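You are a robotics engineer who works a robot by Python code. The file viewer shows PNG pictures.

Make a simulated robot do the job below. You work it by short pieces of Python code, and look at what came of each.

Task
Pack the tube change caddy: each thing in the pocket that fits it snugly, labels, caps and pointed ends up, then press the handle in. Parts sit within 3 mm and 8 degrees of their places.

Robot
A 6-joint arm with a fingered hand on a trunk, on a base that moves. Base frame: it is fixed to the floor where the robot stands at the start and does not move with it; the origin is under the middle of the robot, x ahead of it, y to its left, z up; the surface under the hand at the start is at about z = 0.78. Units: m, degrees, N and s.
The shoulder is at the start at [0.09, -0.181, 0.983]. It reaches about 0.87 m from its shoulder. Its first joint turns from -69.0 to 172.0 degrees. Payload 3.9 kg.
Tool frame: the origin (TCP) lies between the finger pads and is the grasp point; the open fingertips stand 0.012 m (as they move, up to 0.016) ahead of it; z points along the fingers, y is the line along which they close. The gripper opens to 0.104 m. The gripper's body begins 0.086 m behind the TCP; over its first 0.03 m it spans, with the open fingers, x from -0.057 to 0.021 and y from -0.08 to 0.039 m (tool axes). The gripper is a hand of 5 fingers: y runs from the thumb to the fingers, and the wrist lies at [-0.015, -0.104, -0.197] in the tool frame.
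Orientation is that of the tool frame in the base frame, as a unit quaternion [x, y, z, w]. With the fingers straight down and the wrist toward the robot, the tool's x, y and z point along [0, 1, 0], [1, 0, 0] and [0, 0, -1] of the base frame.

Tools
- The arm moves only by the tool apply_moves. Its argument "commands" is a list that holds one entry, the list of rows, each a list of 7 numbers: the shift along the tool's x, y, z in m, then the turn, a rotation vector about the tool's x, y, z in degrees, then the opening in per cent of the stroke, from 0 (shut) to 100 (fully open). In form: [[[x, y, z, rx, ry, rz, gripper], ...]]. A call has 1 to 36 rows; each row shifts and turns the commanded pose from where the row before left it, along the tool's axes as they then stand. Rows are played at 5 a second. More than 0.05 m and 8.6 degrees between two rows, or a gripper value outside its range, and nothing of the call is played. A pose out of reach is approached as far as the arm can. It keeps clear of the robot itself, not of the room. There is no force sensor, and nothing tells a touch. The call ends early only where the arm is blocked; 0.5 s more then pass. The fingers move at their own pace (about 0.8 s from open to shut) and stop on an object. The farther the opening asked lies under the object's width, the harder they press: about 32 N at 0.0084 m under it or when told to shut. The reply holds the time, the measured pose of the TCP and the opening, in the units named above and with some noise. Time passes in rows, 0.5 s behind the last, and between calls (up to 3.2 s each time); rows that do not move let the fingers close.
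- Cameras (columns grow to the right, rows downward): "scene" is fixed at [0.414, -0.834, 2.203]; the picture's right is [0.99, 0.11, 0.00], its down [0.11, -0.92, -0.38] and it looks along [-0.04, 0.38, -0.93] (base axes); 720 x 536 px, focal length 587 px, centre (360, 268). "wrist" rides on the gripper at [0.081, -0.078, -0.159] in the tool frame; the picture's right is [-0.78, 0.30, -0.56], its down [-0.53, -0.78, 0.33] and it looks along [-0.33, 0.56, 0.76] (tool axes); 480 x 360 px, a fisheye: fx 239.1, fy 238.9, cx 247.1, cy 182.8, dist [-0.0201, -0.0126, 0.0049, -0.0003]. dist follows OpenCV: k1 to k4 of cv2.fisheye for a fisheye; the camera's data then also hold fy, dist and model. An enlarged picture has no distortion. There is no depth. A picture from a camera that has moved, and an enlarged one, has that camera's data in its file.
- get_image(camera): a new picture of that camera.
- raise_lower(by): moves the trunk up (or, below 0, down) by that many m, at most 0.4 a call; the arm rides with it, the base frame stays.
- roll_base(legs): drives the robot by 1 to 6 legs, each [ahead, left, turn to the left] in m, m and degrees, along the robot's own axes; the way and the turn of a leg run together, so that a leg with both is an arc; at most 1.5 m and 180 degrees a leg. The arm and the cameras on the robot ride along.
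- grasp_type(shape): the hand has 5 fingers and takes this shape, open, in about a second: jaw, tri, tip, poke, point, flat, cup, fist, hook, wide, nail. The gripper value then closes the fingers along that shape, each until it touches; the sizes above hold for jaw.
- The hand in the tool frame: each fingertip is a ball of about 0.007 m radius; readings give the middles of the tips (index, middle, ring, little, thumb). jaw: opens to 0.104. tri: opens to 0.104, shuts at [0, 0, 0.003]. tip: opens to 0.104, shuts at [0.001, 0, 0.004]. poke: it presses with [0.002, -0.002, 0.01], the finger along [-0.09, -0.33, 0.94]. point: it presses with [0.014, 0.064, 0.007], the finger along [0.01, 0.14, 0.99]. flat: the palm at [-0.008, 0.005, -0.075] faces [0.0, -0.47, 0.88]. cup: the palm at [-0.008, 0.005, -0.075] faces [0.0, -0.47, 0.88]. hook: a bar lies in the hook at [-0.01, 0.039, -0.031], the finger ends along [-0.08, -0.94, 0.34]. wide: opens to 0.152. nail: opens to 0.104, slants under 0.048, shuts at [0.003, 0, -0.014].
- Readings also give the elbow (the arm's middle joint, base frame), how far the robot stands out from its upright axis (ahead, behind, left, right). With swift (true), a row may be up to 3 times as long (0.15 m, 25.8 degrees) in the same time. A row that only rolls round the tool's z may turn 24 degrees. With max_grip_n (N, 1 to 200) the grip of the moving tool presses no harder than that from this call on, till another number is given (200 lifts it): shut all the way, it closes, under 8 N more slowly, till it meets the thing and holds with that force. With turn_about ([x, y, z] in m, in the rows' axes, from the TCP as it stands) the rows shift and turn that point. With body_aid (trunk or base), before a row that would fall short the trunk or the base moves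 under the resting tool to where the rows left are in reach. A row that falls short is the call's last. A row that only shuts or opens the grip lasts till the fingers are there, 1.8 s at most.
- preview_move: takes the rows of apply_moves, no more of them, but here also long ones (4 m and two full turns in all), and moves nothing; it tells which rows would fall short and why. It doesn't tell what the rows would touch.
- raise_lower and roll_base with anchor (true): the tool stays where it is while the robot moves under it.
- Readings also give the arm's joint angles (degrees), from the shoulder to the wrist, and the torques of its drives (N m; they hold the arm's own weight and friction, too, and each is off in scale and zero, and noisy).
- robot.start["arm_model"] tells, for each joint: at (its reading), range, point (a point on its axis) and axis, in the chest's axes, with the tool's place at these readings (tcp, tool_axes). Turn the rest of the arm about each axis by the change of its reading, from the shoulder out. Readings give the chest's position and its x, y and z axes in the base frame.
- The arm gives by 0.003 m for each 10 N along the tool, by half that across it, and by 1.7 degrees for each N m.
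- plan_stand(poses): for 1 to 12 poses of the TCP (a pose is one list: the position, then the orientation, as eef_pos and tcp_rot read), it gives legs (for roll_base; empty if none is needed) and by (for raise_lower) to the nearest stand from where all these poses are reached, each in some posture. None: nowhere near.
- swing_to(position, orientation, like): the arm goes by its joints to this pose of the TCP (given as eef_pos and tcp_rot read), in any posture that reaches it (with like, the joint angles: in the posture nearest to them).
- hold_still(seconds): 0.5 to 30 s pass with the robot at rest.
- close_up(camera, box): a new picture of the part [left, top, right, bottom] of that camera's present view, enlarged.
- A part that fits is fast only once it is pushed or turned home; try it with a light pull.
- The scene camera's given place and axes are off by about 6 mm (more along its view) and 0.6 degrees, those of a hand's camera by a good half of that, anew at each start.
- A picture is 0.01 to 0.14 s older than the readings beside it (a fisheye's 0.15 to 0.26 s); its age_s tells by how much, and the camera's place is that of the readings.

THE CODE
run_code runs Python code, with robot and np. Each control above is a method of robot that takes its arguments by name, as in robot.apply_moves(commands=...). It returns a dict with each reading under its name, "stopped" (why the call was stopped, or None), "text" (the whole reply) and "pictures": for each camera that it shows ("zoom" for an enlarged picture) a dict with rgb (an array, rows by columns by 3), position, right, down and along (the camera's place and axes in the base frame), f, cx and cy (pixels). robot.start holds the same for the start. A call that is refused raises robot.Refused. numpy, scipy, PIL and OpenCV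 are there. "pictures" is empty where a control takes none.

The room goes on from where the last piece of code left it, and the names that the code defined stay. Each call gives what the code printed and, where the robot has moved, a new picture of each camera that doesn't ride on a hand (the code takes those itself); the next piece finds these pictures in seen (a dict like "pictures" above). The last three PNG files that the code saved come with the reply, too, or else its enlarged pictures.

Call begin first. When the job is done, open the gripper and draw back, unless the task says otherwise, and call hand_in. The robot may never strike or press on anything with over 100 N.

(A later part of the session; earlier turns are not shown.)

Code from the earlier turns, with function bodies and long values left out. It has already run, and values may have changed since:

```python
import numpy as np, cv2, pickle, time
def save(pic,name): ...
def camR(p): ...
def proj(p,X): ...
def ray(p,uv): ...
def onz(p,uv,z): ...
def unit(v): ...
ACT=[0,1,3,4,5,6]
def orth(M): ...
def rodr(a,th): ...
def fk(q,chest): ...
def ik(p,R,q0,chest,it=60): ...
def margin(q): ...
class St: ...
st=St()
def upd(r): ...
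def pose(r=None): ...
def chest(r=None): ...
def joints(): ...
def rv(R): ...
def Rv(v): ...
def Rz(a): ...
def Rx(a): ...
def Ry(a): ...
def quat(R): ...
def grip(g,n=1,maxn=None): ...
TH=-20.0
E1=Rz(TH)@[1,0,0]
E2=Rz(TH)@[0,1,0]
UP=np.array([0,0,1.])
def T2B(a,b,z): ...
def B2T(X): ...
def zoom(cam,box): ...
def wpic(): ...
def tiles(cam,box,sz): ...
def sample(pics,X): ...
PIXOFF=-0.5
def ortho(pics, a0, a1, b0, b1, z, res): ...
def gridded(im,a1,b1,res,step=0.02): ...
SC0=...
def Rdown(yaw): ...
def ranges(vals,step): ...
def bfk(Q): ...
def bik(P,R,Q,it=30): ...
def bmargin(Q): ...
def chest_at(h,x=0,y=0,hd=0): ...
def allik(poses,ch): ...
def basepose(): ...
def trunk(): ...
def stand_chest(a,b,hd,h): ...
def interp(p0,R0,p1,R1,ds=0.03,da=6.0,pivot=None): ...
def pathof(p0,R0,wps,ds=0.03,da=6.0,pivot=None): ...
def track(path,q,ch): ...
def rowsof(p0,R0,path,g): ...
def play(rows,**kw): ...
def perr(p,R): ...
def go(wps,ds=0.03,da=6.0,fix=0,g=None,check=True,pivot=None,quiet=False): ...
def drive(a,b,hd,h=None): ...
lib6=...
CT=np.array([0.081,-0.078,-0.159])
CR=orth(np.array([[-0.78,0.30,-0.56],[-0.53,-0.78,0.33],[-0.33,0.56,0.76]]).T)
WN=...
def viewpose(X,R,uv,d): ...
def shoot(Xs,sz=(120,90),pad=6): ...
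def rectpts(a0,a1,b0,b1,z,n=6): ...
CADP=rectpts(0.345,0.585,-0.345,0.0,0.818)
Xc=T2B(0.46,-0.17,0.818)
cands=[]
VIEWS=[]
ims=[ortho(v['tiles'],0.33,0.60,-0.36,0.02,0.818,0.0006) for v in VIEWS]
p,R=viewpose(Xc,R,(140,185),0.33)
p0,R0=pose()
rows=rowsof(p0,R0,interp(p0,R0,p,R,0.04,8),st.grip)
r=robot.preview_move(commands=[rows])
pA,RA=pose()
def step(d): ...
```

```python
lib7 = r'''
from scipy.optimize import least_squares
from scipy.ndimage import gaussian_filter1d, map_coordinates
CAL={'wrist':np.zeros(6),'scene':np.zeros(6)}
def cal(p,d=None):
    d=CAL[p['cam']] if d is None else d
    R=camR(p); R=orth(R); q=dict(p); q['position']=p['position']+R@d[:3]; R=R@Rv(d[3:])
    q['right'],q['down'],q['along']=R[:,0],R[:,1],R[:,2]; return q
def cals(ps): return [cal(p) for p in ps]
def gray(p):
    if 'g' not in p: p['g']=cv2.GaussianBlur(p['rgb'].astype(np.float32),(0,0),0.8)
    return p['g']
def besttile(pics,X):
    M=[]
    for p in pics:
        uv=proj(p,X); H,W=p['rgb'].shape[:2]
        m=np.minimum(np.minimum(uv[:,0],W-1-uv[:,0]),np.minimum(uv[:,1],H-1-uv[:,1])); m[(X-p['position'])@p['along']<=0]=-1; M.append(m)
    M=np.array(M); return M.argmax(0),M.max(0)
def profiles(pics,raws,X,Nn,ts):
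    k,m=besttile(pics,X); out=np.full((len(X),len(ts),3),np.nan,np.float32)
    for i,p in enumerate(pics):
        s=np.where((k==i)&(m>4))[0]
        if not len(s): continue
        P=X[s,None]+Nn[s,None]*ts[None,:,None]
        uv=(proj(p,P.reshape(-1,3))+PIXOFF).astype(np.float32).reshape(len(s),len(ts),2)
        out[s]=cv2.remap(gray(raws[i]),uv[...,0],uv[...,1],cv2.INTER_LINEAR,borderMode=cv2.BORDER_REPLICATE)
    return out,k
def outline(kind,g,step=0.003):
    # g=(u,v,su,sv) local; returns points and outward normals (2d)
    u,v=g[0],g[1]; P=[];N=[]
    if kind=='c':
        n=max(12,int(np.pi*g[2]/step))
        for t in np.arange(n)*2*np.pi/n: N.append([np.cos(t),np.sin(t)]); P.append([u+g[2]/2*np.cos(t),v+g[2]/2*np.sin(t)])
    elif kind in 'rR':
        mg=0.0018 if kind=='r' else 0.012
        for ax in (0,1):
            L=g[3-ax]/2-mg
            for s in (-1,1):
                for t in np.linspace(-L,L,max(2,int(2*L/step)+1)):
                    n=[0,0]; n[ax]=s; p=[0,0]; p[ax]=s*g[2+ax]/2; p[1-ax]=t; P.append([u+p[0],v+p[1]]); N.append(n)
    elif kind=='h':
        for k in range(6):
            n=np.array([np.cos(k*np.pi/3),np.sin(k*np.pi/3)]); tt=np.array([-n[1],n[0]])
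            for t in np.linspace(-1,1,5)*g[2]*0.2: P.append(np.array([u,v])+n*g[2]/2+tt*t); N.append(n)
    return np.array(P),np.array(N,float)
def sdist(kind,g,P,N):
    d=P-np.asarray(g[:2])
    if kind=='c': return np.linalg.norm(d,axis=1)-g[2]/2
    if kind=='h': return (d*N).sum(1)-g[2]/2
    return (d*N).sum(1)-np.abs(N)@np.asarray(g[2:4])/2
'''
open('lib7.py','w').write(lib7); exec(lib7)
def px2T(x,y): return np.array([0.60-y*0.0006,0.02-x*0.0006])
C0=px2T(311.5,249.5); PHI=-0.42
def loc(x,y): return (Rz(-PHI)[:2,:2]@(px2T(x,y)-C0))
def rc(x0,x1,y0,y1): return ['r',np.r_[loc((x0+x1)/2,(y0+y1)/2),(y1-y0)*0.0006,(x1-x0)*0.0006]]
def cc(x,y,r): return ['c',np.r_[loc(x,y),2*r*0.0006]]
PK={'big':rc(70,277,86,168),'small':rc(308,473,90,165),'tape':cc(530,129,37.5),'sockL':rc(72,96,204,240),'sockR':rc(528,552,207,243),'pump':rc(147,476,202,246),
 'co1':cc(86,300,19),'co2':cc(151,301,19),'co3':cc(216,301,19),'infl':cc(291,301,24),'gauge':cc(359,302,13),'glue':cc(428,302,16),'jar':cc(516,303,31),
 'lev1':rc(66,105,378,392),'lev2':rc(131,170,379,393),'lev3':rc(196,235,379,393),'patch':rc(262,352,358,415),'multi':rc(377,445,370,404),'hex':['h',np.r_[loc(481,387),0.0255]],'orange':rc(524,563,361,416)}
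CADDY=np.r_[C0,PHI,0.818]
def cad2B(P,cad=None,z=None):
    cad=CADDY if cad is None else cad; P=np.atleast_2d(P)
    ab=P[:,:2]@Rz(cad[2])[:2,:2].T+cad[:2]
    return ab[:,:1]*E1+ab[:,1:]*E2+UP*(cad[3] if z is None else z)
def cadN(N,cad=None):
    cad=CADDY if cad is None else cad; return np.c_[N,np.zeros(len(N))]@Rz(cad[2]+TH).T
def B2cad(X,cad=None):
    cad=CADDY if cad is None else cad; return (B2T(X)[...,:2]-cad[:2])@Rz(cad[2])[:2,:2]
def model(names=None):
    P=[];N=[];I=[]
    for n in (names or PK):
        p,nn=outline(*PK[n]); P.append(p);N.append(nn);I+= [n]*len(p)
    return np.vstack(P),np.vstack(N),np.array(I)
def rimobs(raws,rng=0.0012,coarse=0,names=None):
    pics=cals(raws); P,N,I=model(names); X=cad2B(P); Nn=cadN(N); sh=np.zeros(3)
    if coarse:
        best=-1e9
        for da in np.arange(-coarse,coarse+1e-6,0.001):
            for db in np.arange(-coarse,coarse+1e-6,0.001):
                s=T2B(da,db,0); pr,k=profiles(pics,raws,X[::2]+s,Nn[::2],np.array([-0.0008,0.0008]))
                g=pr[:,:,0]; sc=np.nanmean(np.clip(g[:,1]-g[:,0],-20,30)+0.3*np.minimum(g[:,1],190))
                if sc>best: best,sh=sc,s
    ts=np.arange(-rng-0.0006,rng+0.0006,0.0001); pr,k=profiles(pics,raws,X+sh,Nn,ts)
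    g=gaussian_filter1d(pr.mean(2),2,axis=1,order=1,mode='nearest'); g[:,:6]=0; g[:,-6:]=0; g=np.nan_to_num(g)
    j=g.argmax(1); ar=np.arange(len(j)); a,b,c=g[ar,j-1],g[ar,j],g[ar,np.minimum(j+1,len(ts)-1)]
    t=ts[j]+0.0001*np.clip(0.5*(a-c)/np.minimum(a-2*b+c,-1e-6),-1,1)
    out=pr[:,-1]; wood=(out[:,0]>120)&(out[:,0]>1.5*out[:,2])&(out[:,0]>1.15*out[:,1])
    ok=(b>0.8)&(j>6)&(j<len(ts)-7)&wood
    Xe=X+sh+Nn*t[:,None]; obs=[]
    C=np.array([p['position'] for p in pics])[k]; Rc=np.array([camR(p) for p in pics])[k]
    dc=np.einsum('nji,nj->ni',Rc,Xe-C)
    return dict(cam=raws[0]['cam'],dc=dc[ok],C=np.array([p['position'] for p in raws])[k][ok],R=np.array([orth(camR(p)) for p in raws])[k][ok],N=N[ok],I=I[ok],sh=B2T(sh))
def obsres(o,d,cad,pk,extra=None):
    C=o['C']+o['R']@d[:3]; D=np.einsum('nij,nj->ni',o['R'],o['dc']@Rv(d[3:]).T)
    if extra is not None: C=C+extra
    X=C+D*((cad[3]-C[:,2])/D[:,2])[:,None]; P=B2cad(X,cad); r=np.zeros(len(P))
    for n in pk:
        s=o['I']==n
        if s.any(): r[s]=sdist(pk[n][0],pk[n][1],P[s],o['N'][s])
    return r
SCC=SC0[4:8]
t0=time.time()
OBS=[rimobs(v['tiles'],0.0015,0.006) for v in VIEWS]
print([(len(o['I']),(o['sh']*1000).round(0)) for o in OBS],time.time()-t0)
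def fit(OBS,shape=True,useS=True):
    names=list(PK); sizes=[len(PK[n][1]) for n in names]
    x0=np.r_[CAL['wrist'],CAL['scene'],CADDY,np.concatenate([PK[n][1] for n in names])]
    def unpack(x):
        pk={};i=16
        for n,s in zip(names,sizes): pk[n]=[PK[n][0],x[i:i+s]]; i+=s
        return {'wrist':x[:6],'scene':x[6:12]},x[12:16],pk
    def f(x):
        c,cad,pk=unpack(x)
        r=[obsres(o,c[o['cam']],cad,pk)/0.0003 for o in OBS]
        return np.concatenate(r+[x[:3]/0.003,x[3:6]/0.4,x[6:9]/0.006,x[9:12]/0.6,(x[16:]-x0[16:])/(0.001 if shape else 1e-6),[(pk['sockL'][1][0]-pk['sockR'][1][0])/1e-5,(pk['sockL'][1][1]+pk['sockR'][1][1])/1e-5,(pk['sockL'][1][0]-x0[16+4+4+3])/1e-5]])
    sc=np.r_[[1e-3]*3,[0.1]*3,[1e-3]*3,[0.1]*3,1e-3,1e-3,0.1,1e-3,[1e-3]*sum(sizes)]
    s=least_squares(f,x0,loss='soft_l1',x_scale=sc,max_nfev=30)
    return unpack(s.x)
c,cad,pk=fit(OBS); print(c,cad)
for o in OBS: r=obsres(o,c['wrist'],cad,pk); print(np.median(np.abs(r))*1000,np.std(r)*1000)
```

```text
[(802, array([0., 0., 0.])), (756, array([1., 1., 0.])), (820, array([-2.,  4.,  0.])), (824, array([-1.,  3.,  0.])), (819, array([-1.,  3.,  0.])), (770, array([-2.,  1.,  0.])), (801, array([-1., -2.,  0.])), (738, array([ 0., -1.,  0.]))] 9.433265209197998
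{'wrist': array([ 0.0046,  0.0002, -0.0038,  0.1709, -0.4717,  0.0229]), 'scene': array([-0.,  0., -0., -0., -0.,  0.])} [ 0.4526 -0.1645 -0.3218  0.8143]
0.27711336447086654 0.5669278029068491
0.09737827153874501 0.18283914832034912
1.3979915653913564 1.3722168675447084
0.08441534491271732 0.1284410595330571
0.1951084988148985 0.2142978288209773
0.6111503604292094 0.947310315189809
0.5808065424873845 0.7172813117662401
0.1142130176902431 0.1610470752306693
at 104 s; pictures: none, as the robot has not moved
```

```python
def accept(c,cad,pk):
    global CADDY,PK
    CAL.update({k:v.copy() for k,v in c.items()}); CADDY=cad.copy(); PK={k:[v[0],v[1].copy()] for k,v in pk.items()}
def viewoff(o):
    f=lambda x: obsres(o,CAL[o['cam']],CADDY,PK,T2B(*x))/0.0003
    s=least_squares(f,np.zeros(3),loss='soft_l1',x_scale=1e-3); return (s.x*1000).round(2), round(np.median(np.abs(s.fun))*0.3,3)
accept(c,cad,pk)
for it in range(2):
    OBS=[rimobs(v['tiles'],0.001,0.003) for v in VIEWS]
    for o,v in zip(OBS,VIEWS):
        P=np.array([t['position'] for t in v['tiles']])
        print(len(o['I']),(o['sh']*1000).round(0),viewoff(o),'cam spread',(np.ptp(P,axis=0)*1000).round(1))
    c,cad,pk=fit([o for i,o in enumerate(OBS)]); print(c,cad); accept(c,cad,pk)
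for i in (0,2,5):
    print(np.array([np.r_[B2T(t['position'])*1000,t['along']*1000,t['age_s']] for t in VIEWS[i]['tiles']]))
```

```text
858 [ 0. -1.  0.] (array([ 0.07,  0.74, -0.63]), np.float64(0.056)) cam spread [0. 0. 0.]
835 [0. 0. 0.] (array([-0.08,  0.04, -0.29]), np.float64(0.088)) cam spread [0. 0. 0.]
858 [-2.  1.  0.] (array([ 1.29, -1.05,  0.3 ]), np.float64(0.097)) cam spread [0. 0. 0.]
858 [0. 0. 0.] (array([-0.16,  0.09,  0.18]), np.float64(0.055)) cam spread [0. 0. 0.]
858 [0. 0. 0.] (array([-0.27,  0.06,  0.06]), np.float64(0.051)) cam spread [0. 0. 0.]
800 [-0.  1.  0.] (array([ 0.06, -1.29, -0.42]), np.float64(0.112)) cam spread [0. 0. 0.]
847 [-1.  0.  0.] (array([0.76, 0.12, 0.11]), np.float64(0.188)) cam spread [0. 0. 0.]
843 [0. 0. 0.] (array([-0.12,  0.09,  0.12]), np.float64(0.077)) cam spread [0. 0. 0.]
{'wrist': array([ 0.0052,  0.0003, -0.0049,  0.2209, -0.4889, -0.0299]), 'scene': array([ 0., -0.,  0.,  0.,  0.,  0.])} [ 0.4526 -0.1644 -0.2432  0.8143]
860 [ 0. -1.  0.] (array([ 0.05,  0.71, -0.54]), np.float64(0.05)) cam spread [0. 0. 0.]
834 [0. 0. 0.] (array([-0.08,  0.03, -0.29]), np.float64(0.091)) cam spread [0. 0. 0.]
861 [-2.  1.  0.] (array([ 1.31, -1.03,  0.29]), np.float64(0.089)) cam spread [0. 0. 0.]
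861 [0. 0. 0.] (array([-0.15,  0.12,  0.18]), np.float64(0.058)) cam spread [0. 0. 0.]
861 [0. 0. 0.] (array([-0.26,  0.09,  0.07]), np.float64(0.055)) cam spread [0. 0. 0.]
799 [-0.  2.  0.] (array([-0.05, -1.44, -0.28]), np.float64(0.134)) cam spread [0. 0. 0.]
852 [-1.  0.  0.] (array([0.67, 0.02, 0.24]), np.float64(0.206)) cam spread [0. 0. 0.]
846 [0. 0. 0.] (array([-0.14,  0.04,  0.2 ]), np.float64(0.073)) cam spread [0. 0. 0.]
{'wrist': array([ 0.0053,  0.0003, -0.005 ,  0.2273, -0.4819, -0.043 ]), 'scene': array([-0., -0., -0., -0., -0.,  0.])} [ 0.4526 -0.1644 -0.2265  0.8143]
[[ 337.9617 -185.6035 1123.3     408.5    -503.6    -761.3       0.199 ]
 [ 337.9617 -185.6035 1123.3     408.5    -503.6    -761.3       0.199 ]
 [ 337.9617 -185.6035 1123.3     408.5    -503.6    -761.3       0.199 ]
 [ 337.9617 -185.6035 1123.3     408.5    -503.6    -761.3       0.199 ]
 [ 337.9617 -185.6035 1123.3     408.5    -503.6    -761.3       0.199 ]
 [ 337.9617 -185.6035 1123.3     408.5    -503.6    -761.3       0.199 ]
 [ 337.9617 -185.6035 1123.3     408.5    -503.6    -761.3       0.199 ]
 [ 337.9617 -185.6035 1123.3     408.5    -503.6    -761.3       0.199 ]
 [ 337.9617 -185.6035 1123.3     408.5    -503.6    -761.3       0.199 ]
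 [ 337.9617 -185.6035 1123.3     408.5    -503.6    -761.3       0.199 ]
 [ 337.9617 -185.6035 1123.3     408.5    -503.6    -761.3       0.199 ]
 [ 337.9617 -185.6035 1123.3     408.5    -503.6    -761.3       0.199 ]]
[[ 303.3718  -79.7503 1061.1     415.4    -763.3    -494.9       0.205 ]
 [ 303.3718  -79.7503 1061.1     415.4    -763.3    -494.9       0.205 ]
 [ 303.3718  -79.7503 1061.1     415.4    -763.3    -494.9       0.205 ]
 [ 303.3718  -79.7503 1061.1     415.4    -763.3    -494.9       0.205 ]
 [ 303.3718  -79.7503 1061.1     415.4    -763.3    -494.9       0.205 ]
 [ 303.3718  -79.7503 1061.1     415.4    -763.3    -494.9       0.205 ]
 [ 303.3718  -79.7503 1061.1     415.4    -763.3    -494.9       0.205 ]
 [ 303.3718  -79.7503 1061.1     415.4    -763.3    -494.9       0.205 ]
 [ 303.3718  -79.7503 1061.1     415.4    -763.3    -494.9       0.205 ]
 [ 303.3718  -79.7503 1061.1     415.4    -763.3    -494.9       0.205 ]
 [ 303.3718  -79.7503 1061.1     415.4    -763.3    -494.9       0.205 ]
 [ 303.3718  -79.7503 1061.1     415.4    -763.3    -494.9       0.205 ]]
[[ 229.0216 -298.2571 1063.6     741.1    -325.9    -587.        0.184 ]
 [ 229.0216 -298.2571 1063.6     741.1    -325.9    -587.        0.184 ]
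 [ 229.0216 -298.2571 1063.6     741.1    -325.9    -587.        0.184 ]
 [ 229.0216 -298.2571 1063.6     741.1    -325.9    -587.        0.184 ]
 [ 229.0216 -298.2571 1063.6     741.1    -325.9    -587.        0.184 ]
 [ 229.0216 -298.2571 1063.6     741.1    -325.9    -587.        0.184 ]
 [ 229.0216 -298.2571 1063.6     741.1    -325.9    -587.        0.184 ]
 [ 229.0216 -298.2571 1063.6     741.1    -325.9    -587.        0.184 ]
 [ 229.0216 -298.2571 1063.6     741.1    -325.9    -587.        0.184 ]]
at 104 s; pictures: none, as the robot has not moved
```

```python
lib8 = r'''
def cmdpose():
    k='fingertips at the last pose, as now bent (base frame)'; F=np.array(st.last['fingertips']).mean(0); out=[]
    for d in ([0,0,0],[1.5,0,0],[0,1.5,0]):
        r=robot.preview_move(commands=[[[*d,0,0,0,st.grip]]]); out.append(np.array(r[k]).mean(0))
    x=unit(out[1]-out[0]); y=unit(out[2]-out[0]); R=orth(np.stack([x,y,np.cross(x,y)],1))
    return out[0]-R@F,R
def sync(): st.cmd=cmdpose(); return st.cmd
def play(rows,**kw):
    for i in range(0,len(rows),36):
        r=upd(robot.apply_moves(commands=[rows[i:i+36]],**kw))
        p,R=st.cmd
        for w in rows[i:i+36]: p=p+R@w[:3]; R=R@Rv(w[3:6])
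        st.cmd=(p,orth(R))
        odd={k:v for k,v in r.items() if k not in KNOWN}
        if r['stopped'] or odd:
            print('NOTE:',r['stopped'],odd)
        e,w=perr(*st.cmd)
        if r['stopped'] or np.linalg.norm(e)>0.012 or np.linalg.norm(w)>5:
            print('off command',B2T(e),w); sync(); raise RuntimeError('stopped')
    return r
KNOWN={'stopped', 'text', 'time_s', 'eef_pos', 'tcp_rot', 'gripper_width', 'shape', 'fingertips', 'joint angles', 'joint torques', 'elbow', "joints allow a turn about the tool's z of", 'trunk travel left (down, up)', 'robot x, y, heading', 'stands out', 'chest position', 'chest axes', 'pictures'}
def settle(n=8):
    for i in range(n):
        p0,R0=pose(); upd(robot.hold_still(seconds=0.5)); e,w=perr(p0,R0)
        if np.linalg.norm(e)<0.0003 and np.linalg.norm(w)<0.15: break
    return i
def report(p,R):
    e,w=perr(p,R); print('at',B2T(pose()[0]),'err mm',(B2T(-e)*1000).round(1),'deg',(-w).round(1),'q',np.round(st.last['joint angles']).astype(int),'w',st.last['gripper_width'])
def go(wps,ds=0.03,da=6.0,g=None,check=True,pivot=None,quiet=False,wait=False,**kw):
    if isinstance(wps,tuple): wps=[wps]
    p0,R0=st.cmd; path=pathof(p0,R0,wps,ds,da,pivot)
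    if g is not None: st.grip=float(g)
    if check:
        coarse=pathof(p0,R0,wps,0.045,8,pivot); rows=rowsof(p0,R0,coarse,st.grip)
        if len(rows)>36: rows=rowsof(p0,R0,pathof(p0,R0,wps,0.15,25,pivot),st.grip)
        r=robot.preview_move(commands=[rows]); s=r.get('would fall short')
        if s and not str(s).lower().startswith('no'): print('PREVIEW:',s); raise RuntimeError('infeasible')
    play(rowsof(p0,R0,path,st.grip),**kw)
    if wait: settle()
    if not quiet: report(np.asarray(wps[-1][0],float),wps[-1][1])
def drive(a,b,hd,h=None):
    if h is not None and h>trunk()+0.005: upd(robot.raise_lower(by=h-trunk()))
    a0,b0,h0=basepose(); legs=[]
    d=Rz(-h0)@[a-a0,b-b0,0]
    if np.linalg.norm(d)>0.004: legs.append([float(d[0]),float(d[1]),0])
    if abs(hd-h0)>1.5: legs.append([0,0,float(hd-h0)])
    if legs:
        r=upd(robot.roll_base(legs=legs))
        if r['stopped']: print('BASE STOPPED',r['stopped'],r['text']); sync(); raise RuntimeError('base')
    if h is not None and h<trunk()-0.005: upd(robot.raise_lower(by=h-trunk()))
    settle(); sync()
    print('base',np.round(basepose(),3),'trunk',round(trunk(),3),'tcp',B2T(pose()[0]))
'''
open('lib8.py','w').write(lib8); exec(lib8)
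sync(); print(st.cmd[0]-pose()[0], perr(*st.cmd))
print(robot.preview_move(commands=[[[0,0,-0.01,0,0,0,20]]]))
for tgt in [(T2B(0.47,-0.22,0.96),Rdown(0)),(T2B(0.50,-0.25,0.94),Rdown(10))]:
    go(tgt)
    for i in range(8):
        upd(robot.hold_still(seconds=0.5)); e,w=perr(*tgt); print('   ',st.last['time_s'],(B2T(-e)*1000).round(1),(-w).round(2),st.last['joint angles'],st.last['chest position'],(B2T(fk(joints(),chest())[0]-pose()[0])*1000).round(1))
```

```text
[ 0.0001 -0.0008  0.0009] (array([ 0.0001, -0.0008,  0.0009]), array([-0.135 , -0.1649, -0.3085]))
{'stopped': None, 'text': 'every row is in reach\nfingertips at the last pose, as now bent (base frame): [[0.353, -0.432, 0.957], [0.328, -0.452, 1.004], [0.328, -0.47, 1.01], [0.33, -0.482, 1.014], [0.319, -0.441, 0.952]]', 'every row is in reach': '', 'fingertips at the last pose, as now bent (base frame)': [[0.353, -0.432, 0.957], [0.328, -0.452, 1.004], [0.328, -0.47, 1.01], [0.33, -0.482, 1.014], [0.319, -0.441, 0.952]], 'pictures': {}}
at [ 0.4711 -0.219   0.9592] err mm [ 1.1  1.  -0.8] deg [ 0.1 -0.2 -0.2] q [ 26   7   0  91   7 -80   1] w 0.0208
    106.5 [ 1.1  1.2 -1. ] [-0.03 -0.16  0.05] [25.9, 7.2, 0.0, 91.3, 6.7, -80.0, 0.7] [-0.1051, 0.0883, 1.3298] [-1.2  0.6  3.8]
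    107.0 [ 1.1  1.1 -1. ] [-0.03 -0.16  0.05] [25.9, 7.2, 0.0, 91.3, 6.8, -80.0, 0.7] [-0.1051, 0.0882, 1.3298] [-1.1  1.   3.7]
    107.5 [ 1.1  1.  -1. ] [-0.03 -0.16  0.05] [25.9, 7.2, 0.0, 91.3, 6.8, -80.0, 0.7] [-0.1051, 0.0882, 1.3298] [-1.1  1.1  3.7]
    108.0 [ 1.1  1.  -1. ] [-0.03 -0.16  0.05] [25.9, 7.2, 0.0, 91.3, 6.8, -80.0, 0.7] [-0.1051, 0.0882, 1.3298] [-1.1  1.1  3.7]
    108.6 [ 1.1  1.  -1. ] [-0.03 -0.16  0.05] [25.9, 7.2, 0.0, 91.3, 6.8, -80.0, 0.7] [-0.1051, 0.0882, 1.3298] [-1.1  1.1  3.7]
    109.1 [ 1.1  1.  -1. ] [-0.03 -0.16  0.05] [25.9, 7.2, 0.0, 91.3, 6.8, -80.0, 0.7] [-0.1051, 0.0882, 1.3298] [-1.1  1.1  3.7]
    109.6 [ 1.1  1.  -1. ] [-0.03 -0.16  0.05] [25.9, 7.2, 0.0, 91.3, 6.8, -80.0, 0.7] [-0.1051, 0.0882, 1.3298] [-1.1  1.1  3.7]
    110.1 [ 1.1  1.  -1. ] [-0.03 -0.16  0.05] [25.9, 7.2, 0.0, 91.3, 6.8, -80.0, 0.7] [-0.1051, 0.0882, 1.3298] [-1.1  1.1  3.7]
at [ 0.5014 -0.251   0.9407] err mm [ 1.4 -1.   0.7] deg [-0.1 -0.1 -0.1] q [ 31  13   0  79  19 -74 -12] w 0.0208
    111.4 [ 0.7 -0.9 -0.2] [-0.   -0.   -0.14] [31.3, 13.0, 0.0, 78.9, 19.4, -74.0, -11.8] [-0.106, 0.0871, 1.3293] [-1.8  0.9  2.7]
    111.9 [ 0.5 -0.7  0.1] [-0.09 -0.07 -0.14] [31.3, 13.0, 0.0, 78.9, 19.3, -74.0, -11.8] [-0.1061, 0.0874, 1.3293] [-1.8  0.5  2.6]
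    112.4 [ 0.5 -0.6  0.1] [-0.   -0.   -0.14] [31.3, 13.0, 0.0, 78.9, 19.3, -74.0, -11.8] [-0.1061, 0.0874, 1.3293] [-1.8  0.4  2.6]
    113.0 [ 0.5 -0.6  0.1] [-0.   -0.   -0.14] [31.3, 13.0, 0.0, 78.9, 19.3, -74.0, -11.8] [-0.1061, 0.0874, 1.3293] [-1.8  0.4  2.6]
    113.5 [ 0.5 -0.6  0.1] [-0.   -0.   -0.14] [31.3, 13.0, 0.0, 78.9, 19.3, -74.0, -11.8] [-0.1061, 0.0874, 1.3293] [-1.8  0.4  2.6]
    114.0 [ 0.5 -0.7  0.1] [-0.   -0.   -0.14] [31.3, 13.0, 0.0, 78.9, 19.3, -74.0, -11.8] [-0.1061, 0.0874, 1.3293] [-1.8  0.5  2.6]
    114.5 [ 0.5 -0.7  0.1] [-0.   -0.   -0.14] [31.3, 13.0, 0.0, 78.9, 19.3, -74.0, -11.8] [-0.1061, 0.0874, 1.3293] [-1.8  0.5  2.6]
    115.0 [ 0.5 -0.7  0.1] [-0.   -0.   -0.14] [31.3, 13.0, 0.0, 78.9, 19.3, -74.0, -11.8] [-0.1061, 0.0874, 1.3293] [-1.8  0.5  2.6]
at 115 s; pictures: scene
```

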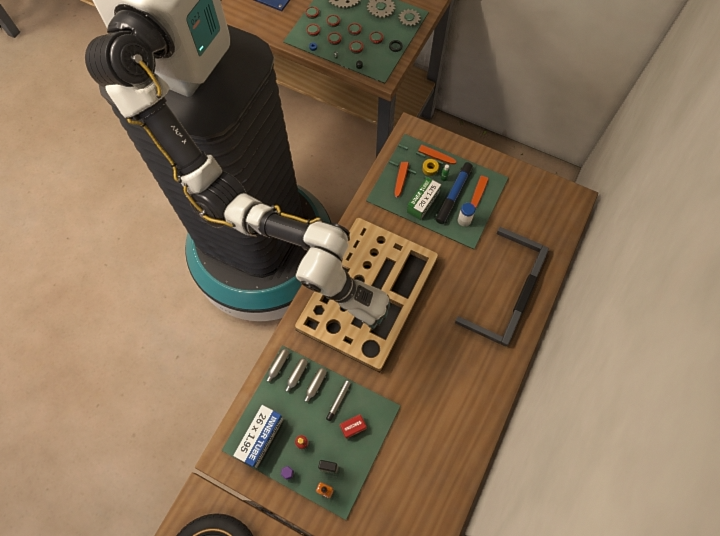

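```python
V2=[]
def takeviews(lst,X=Xc,pts=None,uv=(140,185),store=None,sz=(160,120)):
    for yaw,rx,ry,d in lst:
        R=Rdown(yaw)@Rx(rx)@Ry(ry)
        p,R=viewpose(X,R,uv,d)
        if p[2]<0.915: print('low, skip',yaw,rx,ry,p[2]); continue
        try: go((p,R),ds=0.04,da=8,wait=True)
        except RuntimeError as ex: print('skip',ex); continue
        settle(); store.append(shoot(CADP if pts is None else pts,sz))
takeviews([(0,0,0,0.29),(0,25,10,0.30),(0,15,-20,0.30),(-40,15,0,0.31),(0,-20,20,0.36),(0,0,30,0.37),(35,-10,5,0.33),(50,0,-15,0.30)],store=V2)
go((T2B(0.47,-0.22,0.98),Rdown(0)))
drive(-0.16,-0.08,15,0.2)
takeviews([(0,0,0,0.30),(-45,10,0,0.31),(-70,10,10,0.32),(30,0,10,0.33),(0,-30,10,0.37)],store=V2)
print(len(V2))
```

```text
at [ 0.4288 -0.2599  0.9275] err mm [-3.5  0.7 -1.4] deg [ 0.2 -0.   0.4] q [ 17  15   0  97  14 -76   2] w 0.0208
at [ 0.474  -0.281   0.9251] err mm [-0.9 -0.6  0.9] deg [-0.1  0.  -0.2] q [ 48  15   0  51  20 -88  -3] w 0.0208
at [ 0.4673 -0.2128  0.9644] err mm [ 0.3  1.6 -0.9] deg [ 0.1 -0.1 -0.2] q [ 35  -4   0  76 -20 -88 -10] w 0.0208
at [ 0.399  -0.2396  0.952 ] err mm [-2.1  0.2 -0.1] deg [0.1 0.2 0.1] q [  25    5    0   94   -9 -101   36] w 0.0208
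at [ 0.3628 -0.318   0.9256] err mm [-1.4 -0.4  0.3] deg [-0.1 -0.  -0.2] q [-13  48   0 106  58 -28   9] w 0.0208
at [ 0.4014 -0.3429  0.9335] err mm [-1.7  0.6  1.7] deg [ 0.  -0.2  0.1] q [ 13  44   0  85  73 -62   2] w 0.0208
at [ 0.4661 -0.2934  0.9466] err mm [ 0.2  0.1 -1.4] deg [ 0.  -0.1 -0. ] q [ 28  31   0  78  62 -73 -39] w 0.0208
at [ 0.482  -0.2294  0.9592] err mm [-1.3  1.1  1.6] deg [ 0.  -0.  -0.1] q [ 29  15   0  87  34 -82 -52] w 0.0208
at [ 0.4702 -0.2197  0.9798] err mm [ 0.2  0.3 -0.2] deg [ 0.2 -0.1 -0. ] q [ 27   8   0  94   8 -83   1] w 0.0208
base [-0.162 -0.08  14.1  ] trunk 0.2 tcp [ 0.4571 -0.2115  0.8592]
at [ 0.427  -0.2621  0.939 ] err mm [-1.6 -1.1  0.8] deg [ 0.2 -0.   0. ] q [  29   15    0  111    6 -100   15] w 0.0208
PREVIEW: row 6 (row 6: joint 5 at its end (1 is at the shoulder); short by 0.01 m and 7.0 degrees; the last pose is in reach with the trunk moved by 0.05 m; with body_aid the robot looks for a place from which the rows are in reach)
skip infeasible
PREVIEW: row 10 (row 10: joint 5 at its end (1 is at the shoulder); short by 0.009 m and 6.0 degrees; no clear posture reaches the last pose from here; it does with the base -0.071 m ahead and 0.071 to the left; it does with the tool turned by [30.0, -1.0, 5.0] degrees about the base axes; with body_aid the robot looks for a place from which the rows are in reach)
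skip infeasible
at [ 0.4809 -0.2899  0.9487] err mm [-0.6  1.9  0.8] deg [ 0.  -0.1  0. ] q [ 39  33   0  91  50 -92  -6] w 0.0208
NOTE: None {'out of reach, approached as far as the arm can': "row 5 (row 5: the arm can't take that pose from this posture; short by 0.005 m and 1.0 degrees)"}
off command [-0.0299 -0.0003 -0.0024] [-0.5669 -5.6185 -6.2138]
skip stopped
10
at 157 s; pictures: scene, 401_zoom.png, 402_zoom.png, 403_zoom.png
```

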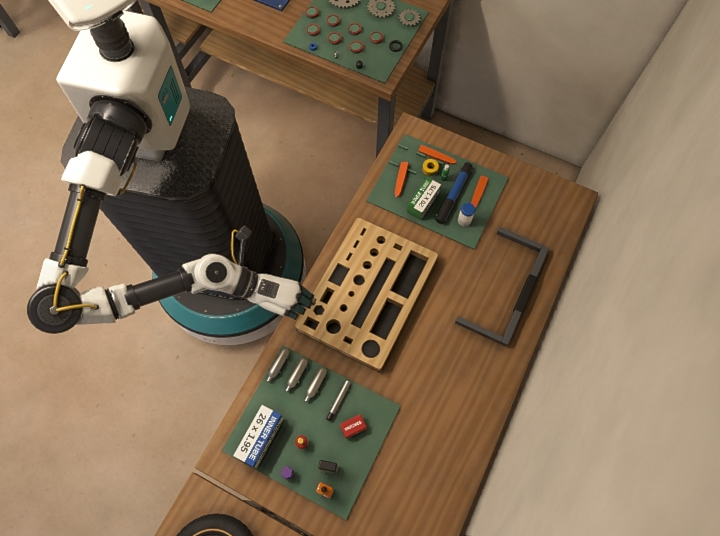

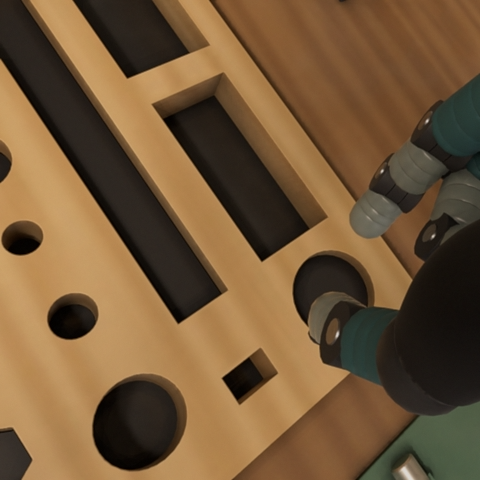

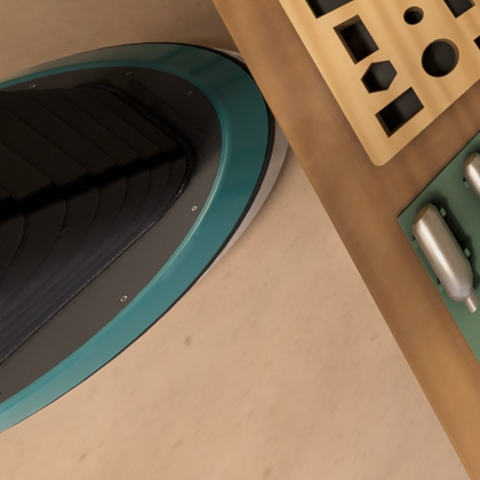

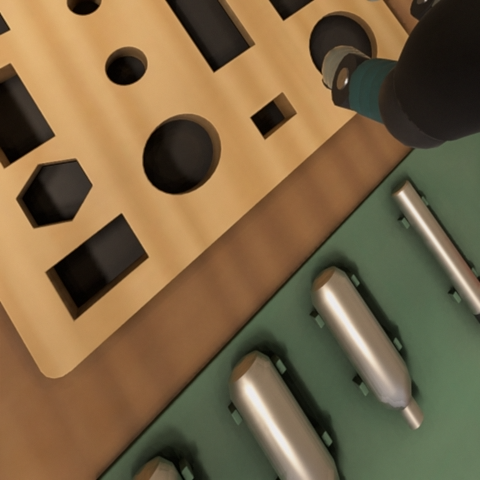

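```python
print(st.last['joint angles'],B2T(pose()[0]))
CAL['wrist']=np.array([0.003,0,-0.002,0.2,-0.4,0])
OBS=[rimobs(v['tiles'],0.0012,0.004) for v in V2]
c,cad,pk=fit(OBS); print(c,cad); accept(c,cad,pk)
oS=rimobs(SCC,0.002,0.018); print(oS['sh'],len(oS['I']))
OBS=[rimobs(v['tiles'],0.001,0.002) for v in V2]
c,cad,pk=fit(OBS+[oS]); print(c,cad); accept(c,cad,pk)
for o in OBS+[oS]: print(len(o['I']),(o['sh']*1000).round(0),viewoff(o))
for n in PK: print(n,(PK[n][1]*1000).round(1))
save(wpic(),'w.png')
```

```text
[-27.4, 71.7, 0.0, 129.6, -3.9, -38.7, 83.5] [ 0.3574 -0.2938  0.936 ]
{'wrist': array([ 0.0016, -0.0036, -0.002 , -0.2863,  0.0772,  0.3153]), 'scene': array([-0., -0.,  0.,  0., -0., -0.])} [ 0.4549 -0.1642 -0.8485  0.815 ]
[ 0.01  -0.012  0.   ] 851
{'wrist': array([ 0.0013, -0.0037, -0.0023, -0.3494,  0.1252,  0.3848]), 'scene': array([-0.0022, -0.0063,  0.0082,  0.2746, -0.0339,  0.4858])} [ 0.4548 -0.1644 -0.9466  0.8149]
816 [ 0. -1.  0.] (array([-0.05,  1.24, -0.68]), np.float64(0.08))
794 [0. 0. 0.] (array([ 0.28, -0.21,  0.87]), np.float64(0.068))
850 [ 0. -1.  0.] (array([-0.08,  0.87, -0.67]), np.float64(0.101))
824 [0. 0. 0.] (array([-0.3 , -0.08,  0.5 ]), np.float64(0.116))
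799 [-1.  0.  0.] (array([ 0.33, -0.03,  0.07]), np.float64(0.108))
822 [0. 0. 0.] (array([ 0.2 , -0.15, -0.66]), np.float64(0.079))
808 [0. 0. 0.] (array([-0.39, -0.08,  0.44]), np.float64(0.071))
851 [-0.  1.  0.] (array([ 0.32, -1.27, -0.23]), np.float64(0.098))
826 [0. 0. 0.] (array([ 0.32, -0.09, -0.18]), np.float64(0.072))
831 [0. 0. 0.] (array([ 0.04,  0.28, -0.37]), np.float64(0.062))
851 [ 10. -12.   0.] (array([-0.,  0., -0.]), np.float64(0.074))
big [ 74.5  84.7  51.8 126.6]
small [ 74.5 -48.   45.9 101.8]
tape [  74.5 -133.8   45.7]
sockL [ 15.5 139.7  22.4  14.2]
sockR [  15.5 -139.7   22.5   14.6]
pump [ 15.6  -0.1  27.9 201.4]
co1 [-32.4 137.4  23.8]
co2 [-32.4  97.7  23.8]
co3 [-32.4  57.8  23.8]
infl [-32.4  12.   29.7]
gauge [-32.5 -29.9  15.9]
glue [-32.4 -71.8  19.9]
jar [ -32.5 -125.7   37.9]
lev1 [-84.3 137.4   9.   23.9]
lev2 [-84.3  97.6   8.9  23.9]
lev3 [-84.3  57.8   8.9  23.9]
patch [-84.4   2.   35.9  55.7]
multi [-84.4 -61.8  22.   41.9]
hex [ -84.4 -104.7   26.2]
orange [ -84.5 -142.7   34.1   24. ]
at 157 s; pictures: w.png
```

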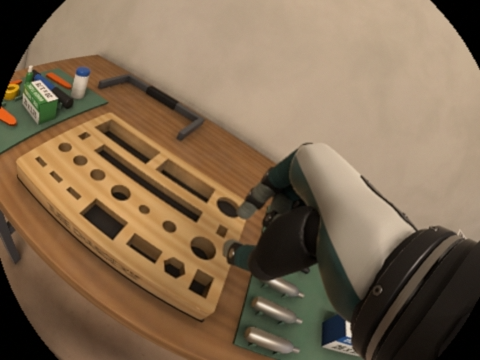

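```python
ALLV=V2+[VIEWS[3],VIEWS[4],VIEWS[7]]
OBS=[rimobs(v['tiles'],0.001,0.003) for v in ALLV]
def pnp(o,d0=None):
    f=lambda x: obsres(o,x,CADDY,PK)/0.0001
    s=least_squares(f,CAL[o['cam']] if d0 is None else d0,loss='cauchy',x_scale=[1e-3]*3+[0.1]*3)
    return s.x,np.median(np.abs(s.fun))*0.1,s.jac
D=[]
for o,v in zip(OBS,ALLV):
    x,r,J=pnp(o); D.append(x); sd=np.sqrt(np.diag(np.linalg.inv(J.T@J)))
    print((x*[1e3,1e3,1e3,1,1,1]).round(2),round(r,3),(sd*[1e3,1e3,1e3,1,1,1]).round(2),v['read']['joint angles'])
def handeye(OBS,D,sp=0.0005,sr=0.1):
    G=[(o['C'][0],o['R'][0]) for o in OBS]
    M=[(C+R@d[:3],R@Rv(d[3:])) for (C,R),d in zip(G,D)]
    c0=cad2B([0,0])[0]
    def f(x,raw=False):
        out=[]
        for (C,R),(Cm,Rm) in zip(G,M):
            Rw=Rv(x[9:12]); Cm2=c0+x[6:9]+Rw@(Cm-c0)*(1+x[12]); Rm2=Rw@Rm
            Cp,Rp=C+R@x[:3],R@Rv(x[3:6])
            t=CR.T@(-CT)
            out.append(np.r_[B2T((Cm2+Rm2@t)-(Cp+Rp@t))/sp,rv(Rm2@Rp.T)/sr])
        if raw: return np.array(out)*([sp*1000]*3+[sr]*3)
        return np.r_[np.concatenate(out),x[:3]/0.003,x[3:6]/0.4,x[9:11]/0.3,x[12]/0.01]
    s=least_squares(f,np.zeros(13),x_scale=[1e-3]*3+[0.1]*3+[1e-3]*3+[0.1]*3+[1e-3])
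    sd=np.sqrt(np.diag(np.linalg.inv(s.jac.T@s.jac)))
    return s.x,sd,f(s.x,True)
x,sd,res=handeye(OBS,D); print(x);print(sd);print(res.round(2))
```

```text
[ 0.46 -3.19 -1.88 -0.21  0.02  0.47] 0.067 [0.07 0.08 0.04 0.01 0.01 0.01] [17.0, 14.9, 0.0, 96.9, 14.0, -76.5, 2.5]
[ 2.17 -3.5  -2.88 -0.29  0.06  0.42] 0.069 [0.09 0.11 0.06 0.02 0.02 0.01] [47.5, 15.0, 0.0, 51.3, 19.8, -88.3, -3.1]
[ 0.88 -4.22 -2.23 -0.38  0.03  0.43] 0.078 [0.09 0.09 0.04 0.01 0.02 0.01] [35.4, -3.6, 0.0, 76.5, -19.6, -88.5, -10.4]
[ 2.13 -2.84 -2.49 -0.3   0.05  0.52] 0.08 [0.08 0.14 0.05 0.02 0.02 0.01] [24.7, 5.2, 0.0, 93.6, -9.1, -100.9, 36.0]
[ 1.59 -3.12 -1.72 -0.21  0.08  0.38] 0.076 [0.05 0.06 0.04 0.01 0.01 0.  ] [-13.4, 48.5, 0.0, 105.8, 57.5, -27.7, 9.0]
[ 1.39 -2.98 -1.54 -0.27  0.13  0.37] 0.074 [0.07 0.09 0.05 0.01 0.01 0.  ] [12.6, 44.3, 0.0, 85.0, 72.7, -62.1, 1.9]
[ 1.31 -3.44 -2.86 -0.28  0.13  0.36] 0.06 [0.07 0.08 0.04 0.01 0.01 0.01] [27.8, 30.8, 0.0, 78.0, 61.8, -73.4, -39.4]
[ 1.91 -3.02 -1.91 -0.41  0.06  0.28] 0.074 [0.09 0.08 0.04 0.01 0.02 0.01] [29.1, 15.4, 0.0, 87.3, 34.3, -81.6, -52.1]
[ 1.73 -3.32 -1.72 -0.29  0.06  0.45] 0.061 [0.07 0.08 0.04 0.01 0.01 0.01] [28.7, 14.9, 0.0, 111.3, 6.1, -100.4, 15.4]
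[ 1.19 -4.26 -1.93 -0.42  0.1   0.35] 0.049 [0.08 0.08 0.04 0.01 0.01 0.01] [38.9, 32.6, 0.0, 91.3, 49.7, -91.6, -5.8]
[ 2.02 -2.97 -1.99 -0.3   0.    0.45] 0.078 [0.06 0.07 0.03 0.01 0.01 0.01] [7.4, -6.9, 0.0, 107.6, -24.9, -66.7, -2.5]
[ 1.89 -2.95 -1.99 -0.31  0.01  0.43] 0.075 [0.06 0.06 0.03 0.01 0.01 0.01] [7.4, -7.0, 0.0, 107.6, -24.9, -66.7, -2.5]
[ 2.11 -3.22 -2.78 -0.39  0.15  0.32] 0.063 [0.07 0.08 0.04 0.01 0.01 0.01] [28.2, 30.7, 0.0, 78.0, 61.1, -73.7, -38.7]
[ 0.0017 -0.0032 -0.0016 -0.3614 -0.0546  0.3836 -0.0006  0.0002  0.      0.1027  0.1064  0.0324 -0.0019]
[0.0008 0.0004 0.0014 0.0682 0.0604 0.0675 0.0004 0.0004 0.0004 0.06   0.0582 0.0747 0.0047]
[[-0.12  1.02 -0.85  0.07 -0.08  0.03]
 [ 0.29 -0.21  0.67 -0.    0.02  0.01]
 [ 0.08  0.95 -0.62  0.02  0.06 -0.  ]
 [-0.51 -0.36  0.48 -0.04  0.04 -0.07]
 [ 0.47 -0.05 -0.01 -0.01 -0.05 -0.01]
 [ 0.24 -0.03 -0.69 -0.06  0.02 -0.05]
 [-0.55  0.2   0.48  0.02 -0.07 -0.01]
 [ 0.19 -0.51 -0.01 -0.05  0.04  0.05]
 [ 0.29 -0.17 -0.21  0.03 -0.02 -0.02]
 [ 0.1   0.73 -0.13 -0.05  0.07 -0.04]
 [-0.15 -0.42  0.16  0.07  0.    0.03]
 [-0.21 -0.39  0.08  0.06  0.02  0.03]
 [-0.12 -0.76  0.65 -0.07 -0.   -0.04]]
at 157 s; pictures: none, as the robot has not moved
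```

```python
def handeye2(OBS,D,sp=0.0005,sr=0.06):
    G=[(o['C'][0],o['R'][0]) for o in OBS]
    M=[(C+R@d[:3],R@Rv(d[3:])) for (C,R),d in zip(G,D)]
    c0=cad2B([0,0])[0]
    def f(x):
        out=[]
        for (C,R),(Cm,Rm) in zip(G,M):
            Rw=Rv(x[9:12]); Cm2=c0+x[6:9]+Rw@(Cm-c0)*(1+x[12]); Rm2=Rw@Rm
            Cp,Rp=C+R@x[:3],R@Rv(x[3:6]); t=CR.T@(-CT)
            out.append(np.r_[B2T((Cm2+Rm2@t)-(Cp+Rp@t))/sp,rv(Rm2@Rp.T)/sr])
        return np.r_[np.concatenate(out),x[:3]/0.003,x[3:6]/0.4,x[9:11]/0.01,(x[12]-0.0015)/0.001]
    s=least_squares(f,np.zeros(13),x_scale=[1e-3]*3+[0.1]*3+[1e-3]*3+[0.1]*3+[1e-3]); return s.x
x=handeye2(OBS,D); print(x)
CAL['wrist']=x[:6].copy(); CADDY=CADDY+np.r_[B2T(x[6:9])[:2],x[11],x[8]]
for n in PK: PK[n][1]=PK[n][1]*(1+x[12])
print(CADDY)
oS=rimobs(SCC,0.0012,0.002)
f=lambda d: np.r_[obsres(oS,d,CADDY,PK)/0.0003,d[:3]/0.008,d[3:]/0.6]
CAL['scene']=least_squares(f,CAL['scene'],loss='soft_l1',x_scale=[1e-3]*3+[0.1]*3).x; print(CAL)
lib9 = r'''
def qscore(Q,pts):
    # margin in degrees, with extra terms for the singular shoulder, the straight elbow, the trunk and the straight wrist
    m=bmargin(Q)
    m=np.minimum(m,(72-Q[:,1])); m=np.minimum(m,(Q[:,3]-28)*0.8); m=np.minimum(m,(135-Q[:,3]))
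    m=np.minimum(m,np.abs(Q[:,5])-8)
    m=np.minimum(m,(Q[:,0]+1.0*Q[:,1]-2))   # elbow clear of the trunk
    m=np.minimum(m,(pts[:,3,2]-0.90)*500)
    return m
def bestand(poses,A=(-0.06,-0.11,-0.16,-0.22,-0.28),B=None,HD=(-45,-30,-15,0,15,30,45,60),H=(0.16,0.24,0.32),q0=None,top=5,near=None,wn=10.0,show=True):
    if B is None:
        bm=np.mean([B2T(p)[1] for p,R in poses]); B=[b for b in np.arange(0.09,-0.9,-0.06) if abs(b-bm-0.1)<0.5]
    stands=np.array([(a,b,hd,h) for a in A for b in B for hd in HD for h in H]); chs=[stand_chest(*s) for s in stands]
    cp=np.array([c[0] for c in chs]); cR=np.array([c[1] for c in chs])
    Q=np.tile(np.array([30,15,0,85,10,-70,0.] if q0 is None else q0,float),(len(stands),1)); sc=np.full(len(stands),1e3); idx=np.arange(len(stands)); Qs=[]
    for k,(p,R) in enumerate(poses):
        P=np.einsum('nji,nj->ni',cR[idx],p-cp[idx]); RR=cR[idx].transpose(0,2,1)@R
        Q,e,pts=bik(P,RR,Q,22 if k==0 else 12); pts=np.einsum('nij,nkj->nki',cR[idx],pts)+cp[idx][:,None]
        s=np.where(e<1e-3,qscore(Q,pts),-99); sc=np.minimum(sc,s); Qs.append(Q); keep=sc>-3
        idx,Q,sc=idx[keep],Q[keep],sc[keep]; Qs=[q[keep] for q in Qs]
        if not len(idx): print('no stand; fails at pose',k); return []
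    tot=np.minimum(sc,28)
    if near is not None: tot=tot-wn*(np.hypot(stands[idx,0]-near[0],stands[idx,1]-near[1])+np.abs(stands[idx,2]-near[2])/200)
    o=np.argsort(-tot)[:top]; out=[]
    for i in o:
        out.append((tuple(np.round(stands[idx[i]],3).tolist()),sc[i],np.array([q[i] for q in Qs])))
        if show: print(out[-1][0],round(sc[i],1),Qs[0][i].round(0)[ACT],Qs[-1][i].round(0)[ACT])
    return out
def here(): return (*basepose(),trunk())
_drive=drive
def drive(a,b,hd,h=None,zmin=0.95):
    dz=0 if h is None else min(0,h-trunk())
    if pose()[0][2]+dz<zmin-0.002: raise RuntimeError('hand too low to drive')
    _drive(a,b,hd,h)
'''
open('lib9.py','w').write(lib9); exec(lib9)
XB=T2B(0.50,-0.54,0.81); XA=T2B(0.50,0.19,0.81)
VL=[(0,10,0,0.32),(0,-15,25,0.36),(0,0,-25,0.31),(-45,5,5,0.33),(40,0,5,0.33)]
t0=time.time()
bestand([viewpose(XB,Rdown(y)@Rx(rx)@Ry(ry),(140,185),d) for y,rx,ry,d in VL]); print(time.time()-t0)
bestand([viewpose(XA,Rdown(y+30)@Rx(rx)@Ry(ry),(140,185),d) for y,rx,ry,d in VL]);
```

```text
[ 0.0018 -0.0031 -0.0027 -0.2734  0.0339  0.3451 -0.0003  0.0002 -0.      0.0072  0.007   0.0801  0.0014]
[ 0.4544 -0.1644 -0.8665  0.8149]
{'wrist': array([ 0.0018, -0.0031, -0.0027, -0.2734,  0.0339,  0.3451]), 'scene': array([-0.002 , -0.0064,  0.0063,  0.2794, -0.0574,  0.4095])}
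(-0.16, -0.45, 15.0, 0.32) 15.7 [ 35.  12.  75.   6. -84.  11.] [ 48.  22.  50.  42. -74. -39.]
(-0.16, -0.57, 30.0, 0.32) 15.6 [ 27.  17.  86.   4. -89.  26.] [ 30.  30.  75.  43. -73. -16.]
(-0.06, -0.27, 0.0, 0.32) 14.5 [ 30.  19.  82.  19. -86.  -2.] [ 50.  25.  46.  49. -82. -55.]
(-0.22, -0.57, 30.0, 0.32) 14.4 [ 38.  17.  66.   4. -81.  22.] [ 48.  27.  46.  40. -67. -30.]
(-0.22, -0.69, 45.0, 0.32) 14.2 [ 33.  23.  72.   4. -84.  36.] [ 34.  35.  63.  41. -66. -10.]
0.580939769744873
(-0.06, -0.21, 60.0, 0.32) 16.8 [ 34.  12.  75.  -1. -85.  25.] [ 39.  24.  64.  37. -71. -20.]
(-0.11, -0.15, 60.0, 0.32) 16.8 [ 31.  23.  77.  10. -84.  23.] [ 39.  33.  59.  46. -70. -27.]
(-0.11, -0.03, 45.0, 0.32) 16.5 [ 30.  16.  82.  10. -86.  12.] [ 42.  26.  60.  46. -77. -36.]
(-0.06, -0.15, 60.0, 0.32) 14.7 [ 25.  19.  88.   6. -89.  27.] [ 28.  33.  77.  45. -72. -16.]
(-0.11, -0.09, 45.0, 0.32) 13.1 [ 38.   9.  71.   2. -82.  11.] [ 50.  19.  47.  39. -72. -38.]
at 157 s; pictures: none, as the robot has not moved
```

```python
go((T2B(0.47,-0.24,0.96),Rdown(10)@Rx(-10)))
drive(-0.16,-0.45,15,0.32)
VB=[]; MATB=rectpts(0.33,0.62,-0.68,-0.40,0.80)
takeviews(VL,X=XB,pts=MATB,store=VB,sz=(120,90))
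ims=[gridded(ortho(cals(v['tiles']),0.32,0.66,-0.70,-0.38,0.785,0.0006),0.66,-0.38,0.0006,0.04) for v in VB]
ims.append(gridded(ortho(cals(SC0),0.32,0.66,-0.70,-0.38,0.785,0.0006),0.66,-0.38,0.0006,0.04))
while len(ims)%3: ims.append(ims[0]*0)
save(np.vstack([np.hstack(ims[i:i+3]) for i in range(0,len(ims),3)]),'a.png')
```

```text
at [ 0.4681 -0.2404  0.9607] err mm [-1.9 -0.4  0.7] deg [0.2 0.3 0.1] q [ 31  15   0 109  11 -90   8] w 0.0208
base [-0.158 -0.449 14.3  ] trunk 0.319 tcp [ 0.4706 -0.6074  1.0806]
at [ 0.4857 -0.6348  0.9549] err mm [-0.3 -3.1  1.5] deg [ 0.2  0.2 -0. ] q [ 36  12   0  76   6 -85  10] w 0.0208
low, skip 0 -15 25 0.9123514371337572
at [ 0.4649 -0.5683  0.9682] err mm [-0.1 -0.2  2.3] deg [ 0.1 -0.1 -0.2] q [ 30  -8   0  77 -38 -76   7] w 0.0208
at [ 0.4047 -0.5922  0.9509] err mm [-0.1  0.5 -1.8] deg [-0.2  0.1 -0. ] q [ 22  -4   0  92 -29 -93  55] w 0.0208
at [ 0.5352 -0.6469  0.9496] err mm [0.4 0.4 0.1] deg [ 0.1  0.2 -0.1] q [ 48  21   0  52  41 -75 -38] w 0.0208
at 179 s; pictures: scene, a.png
```

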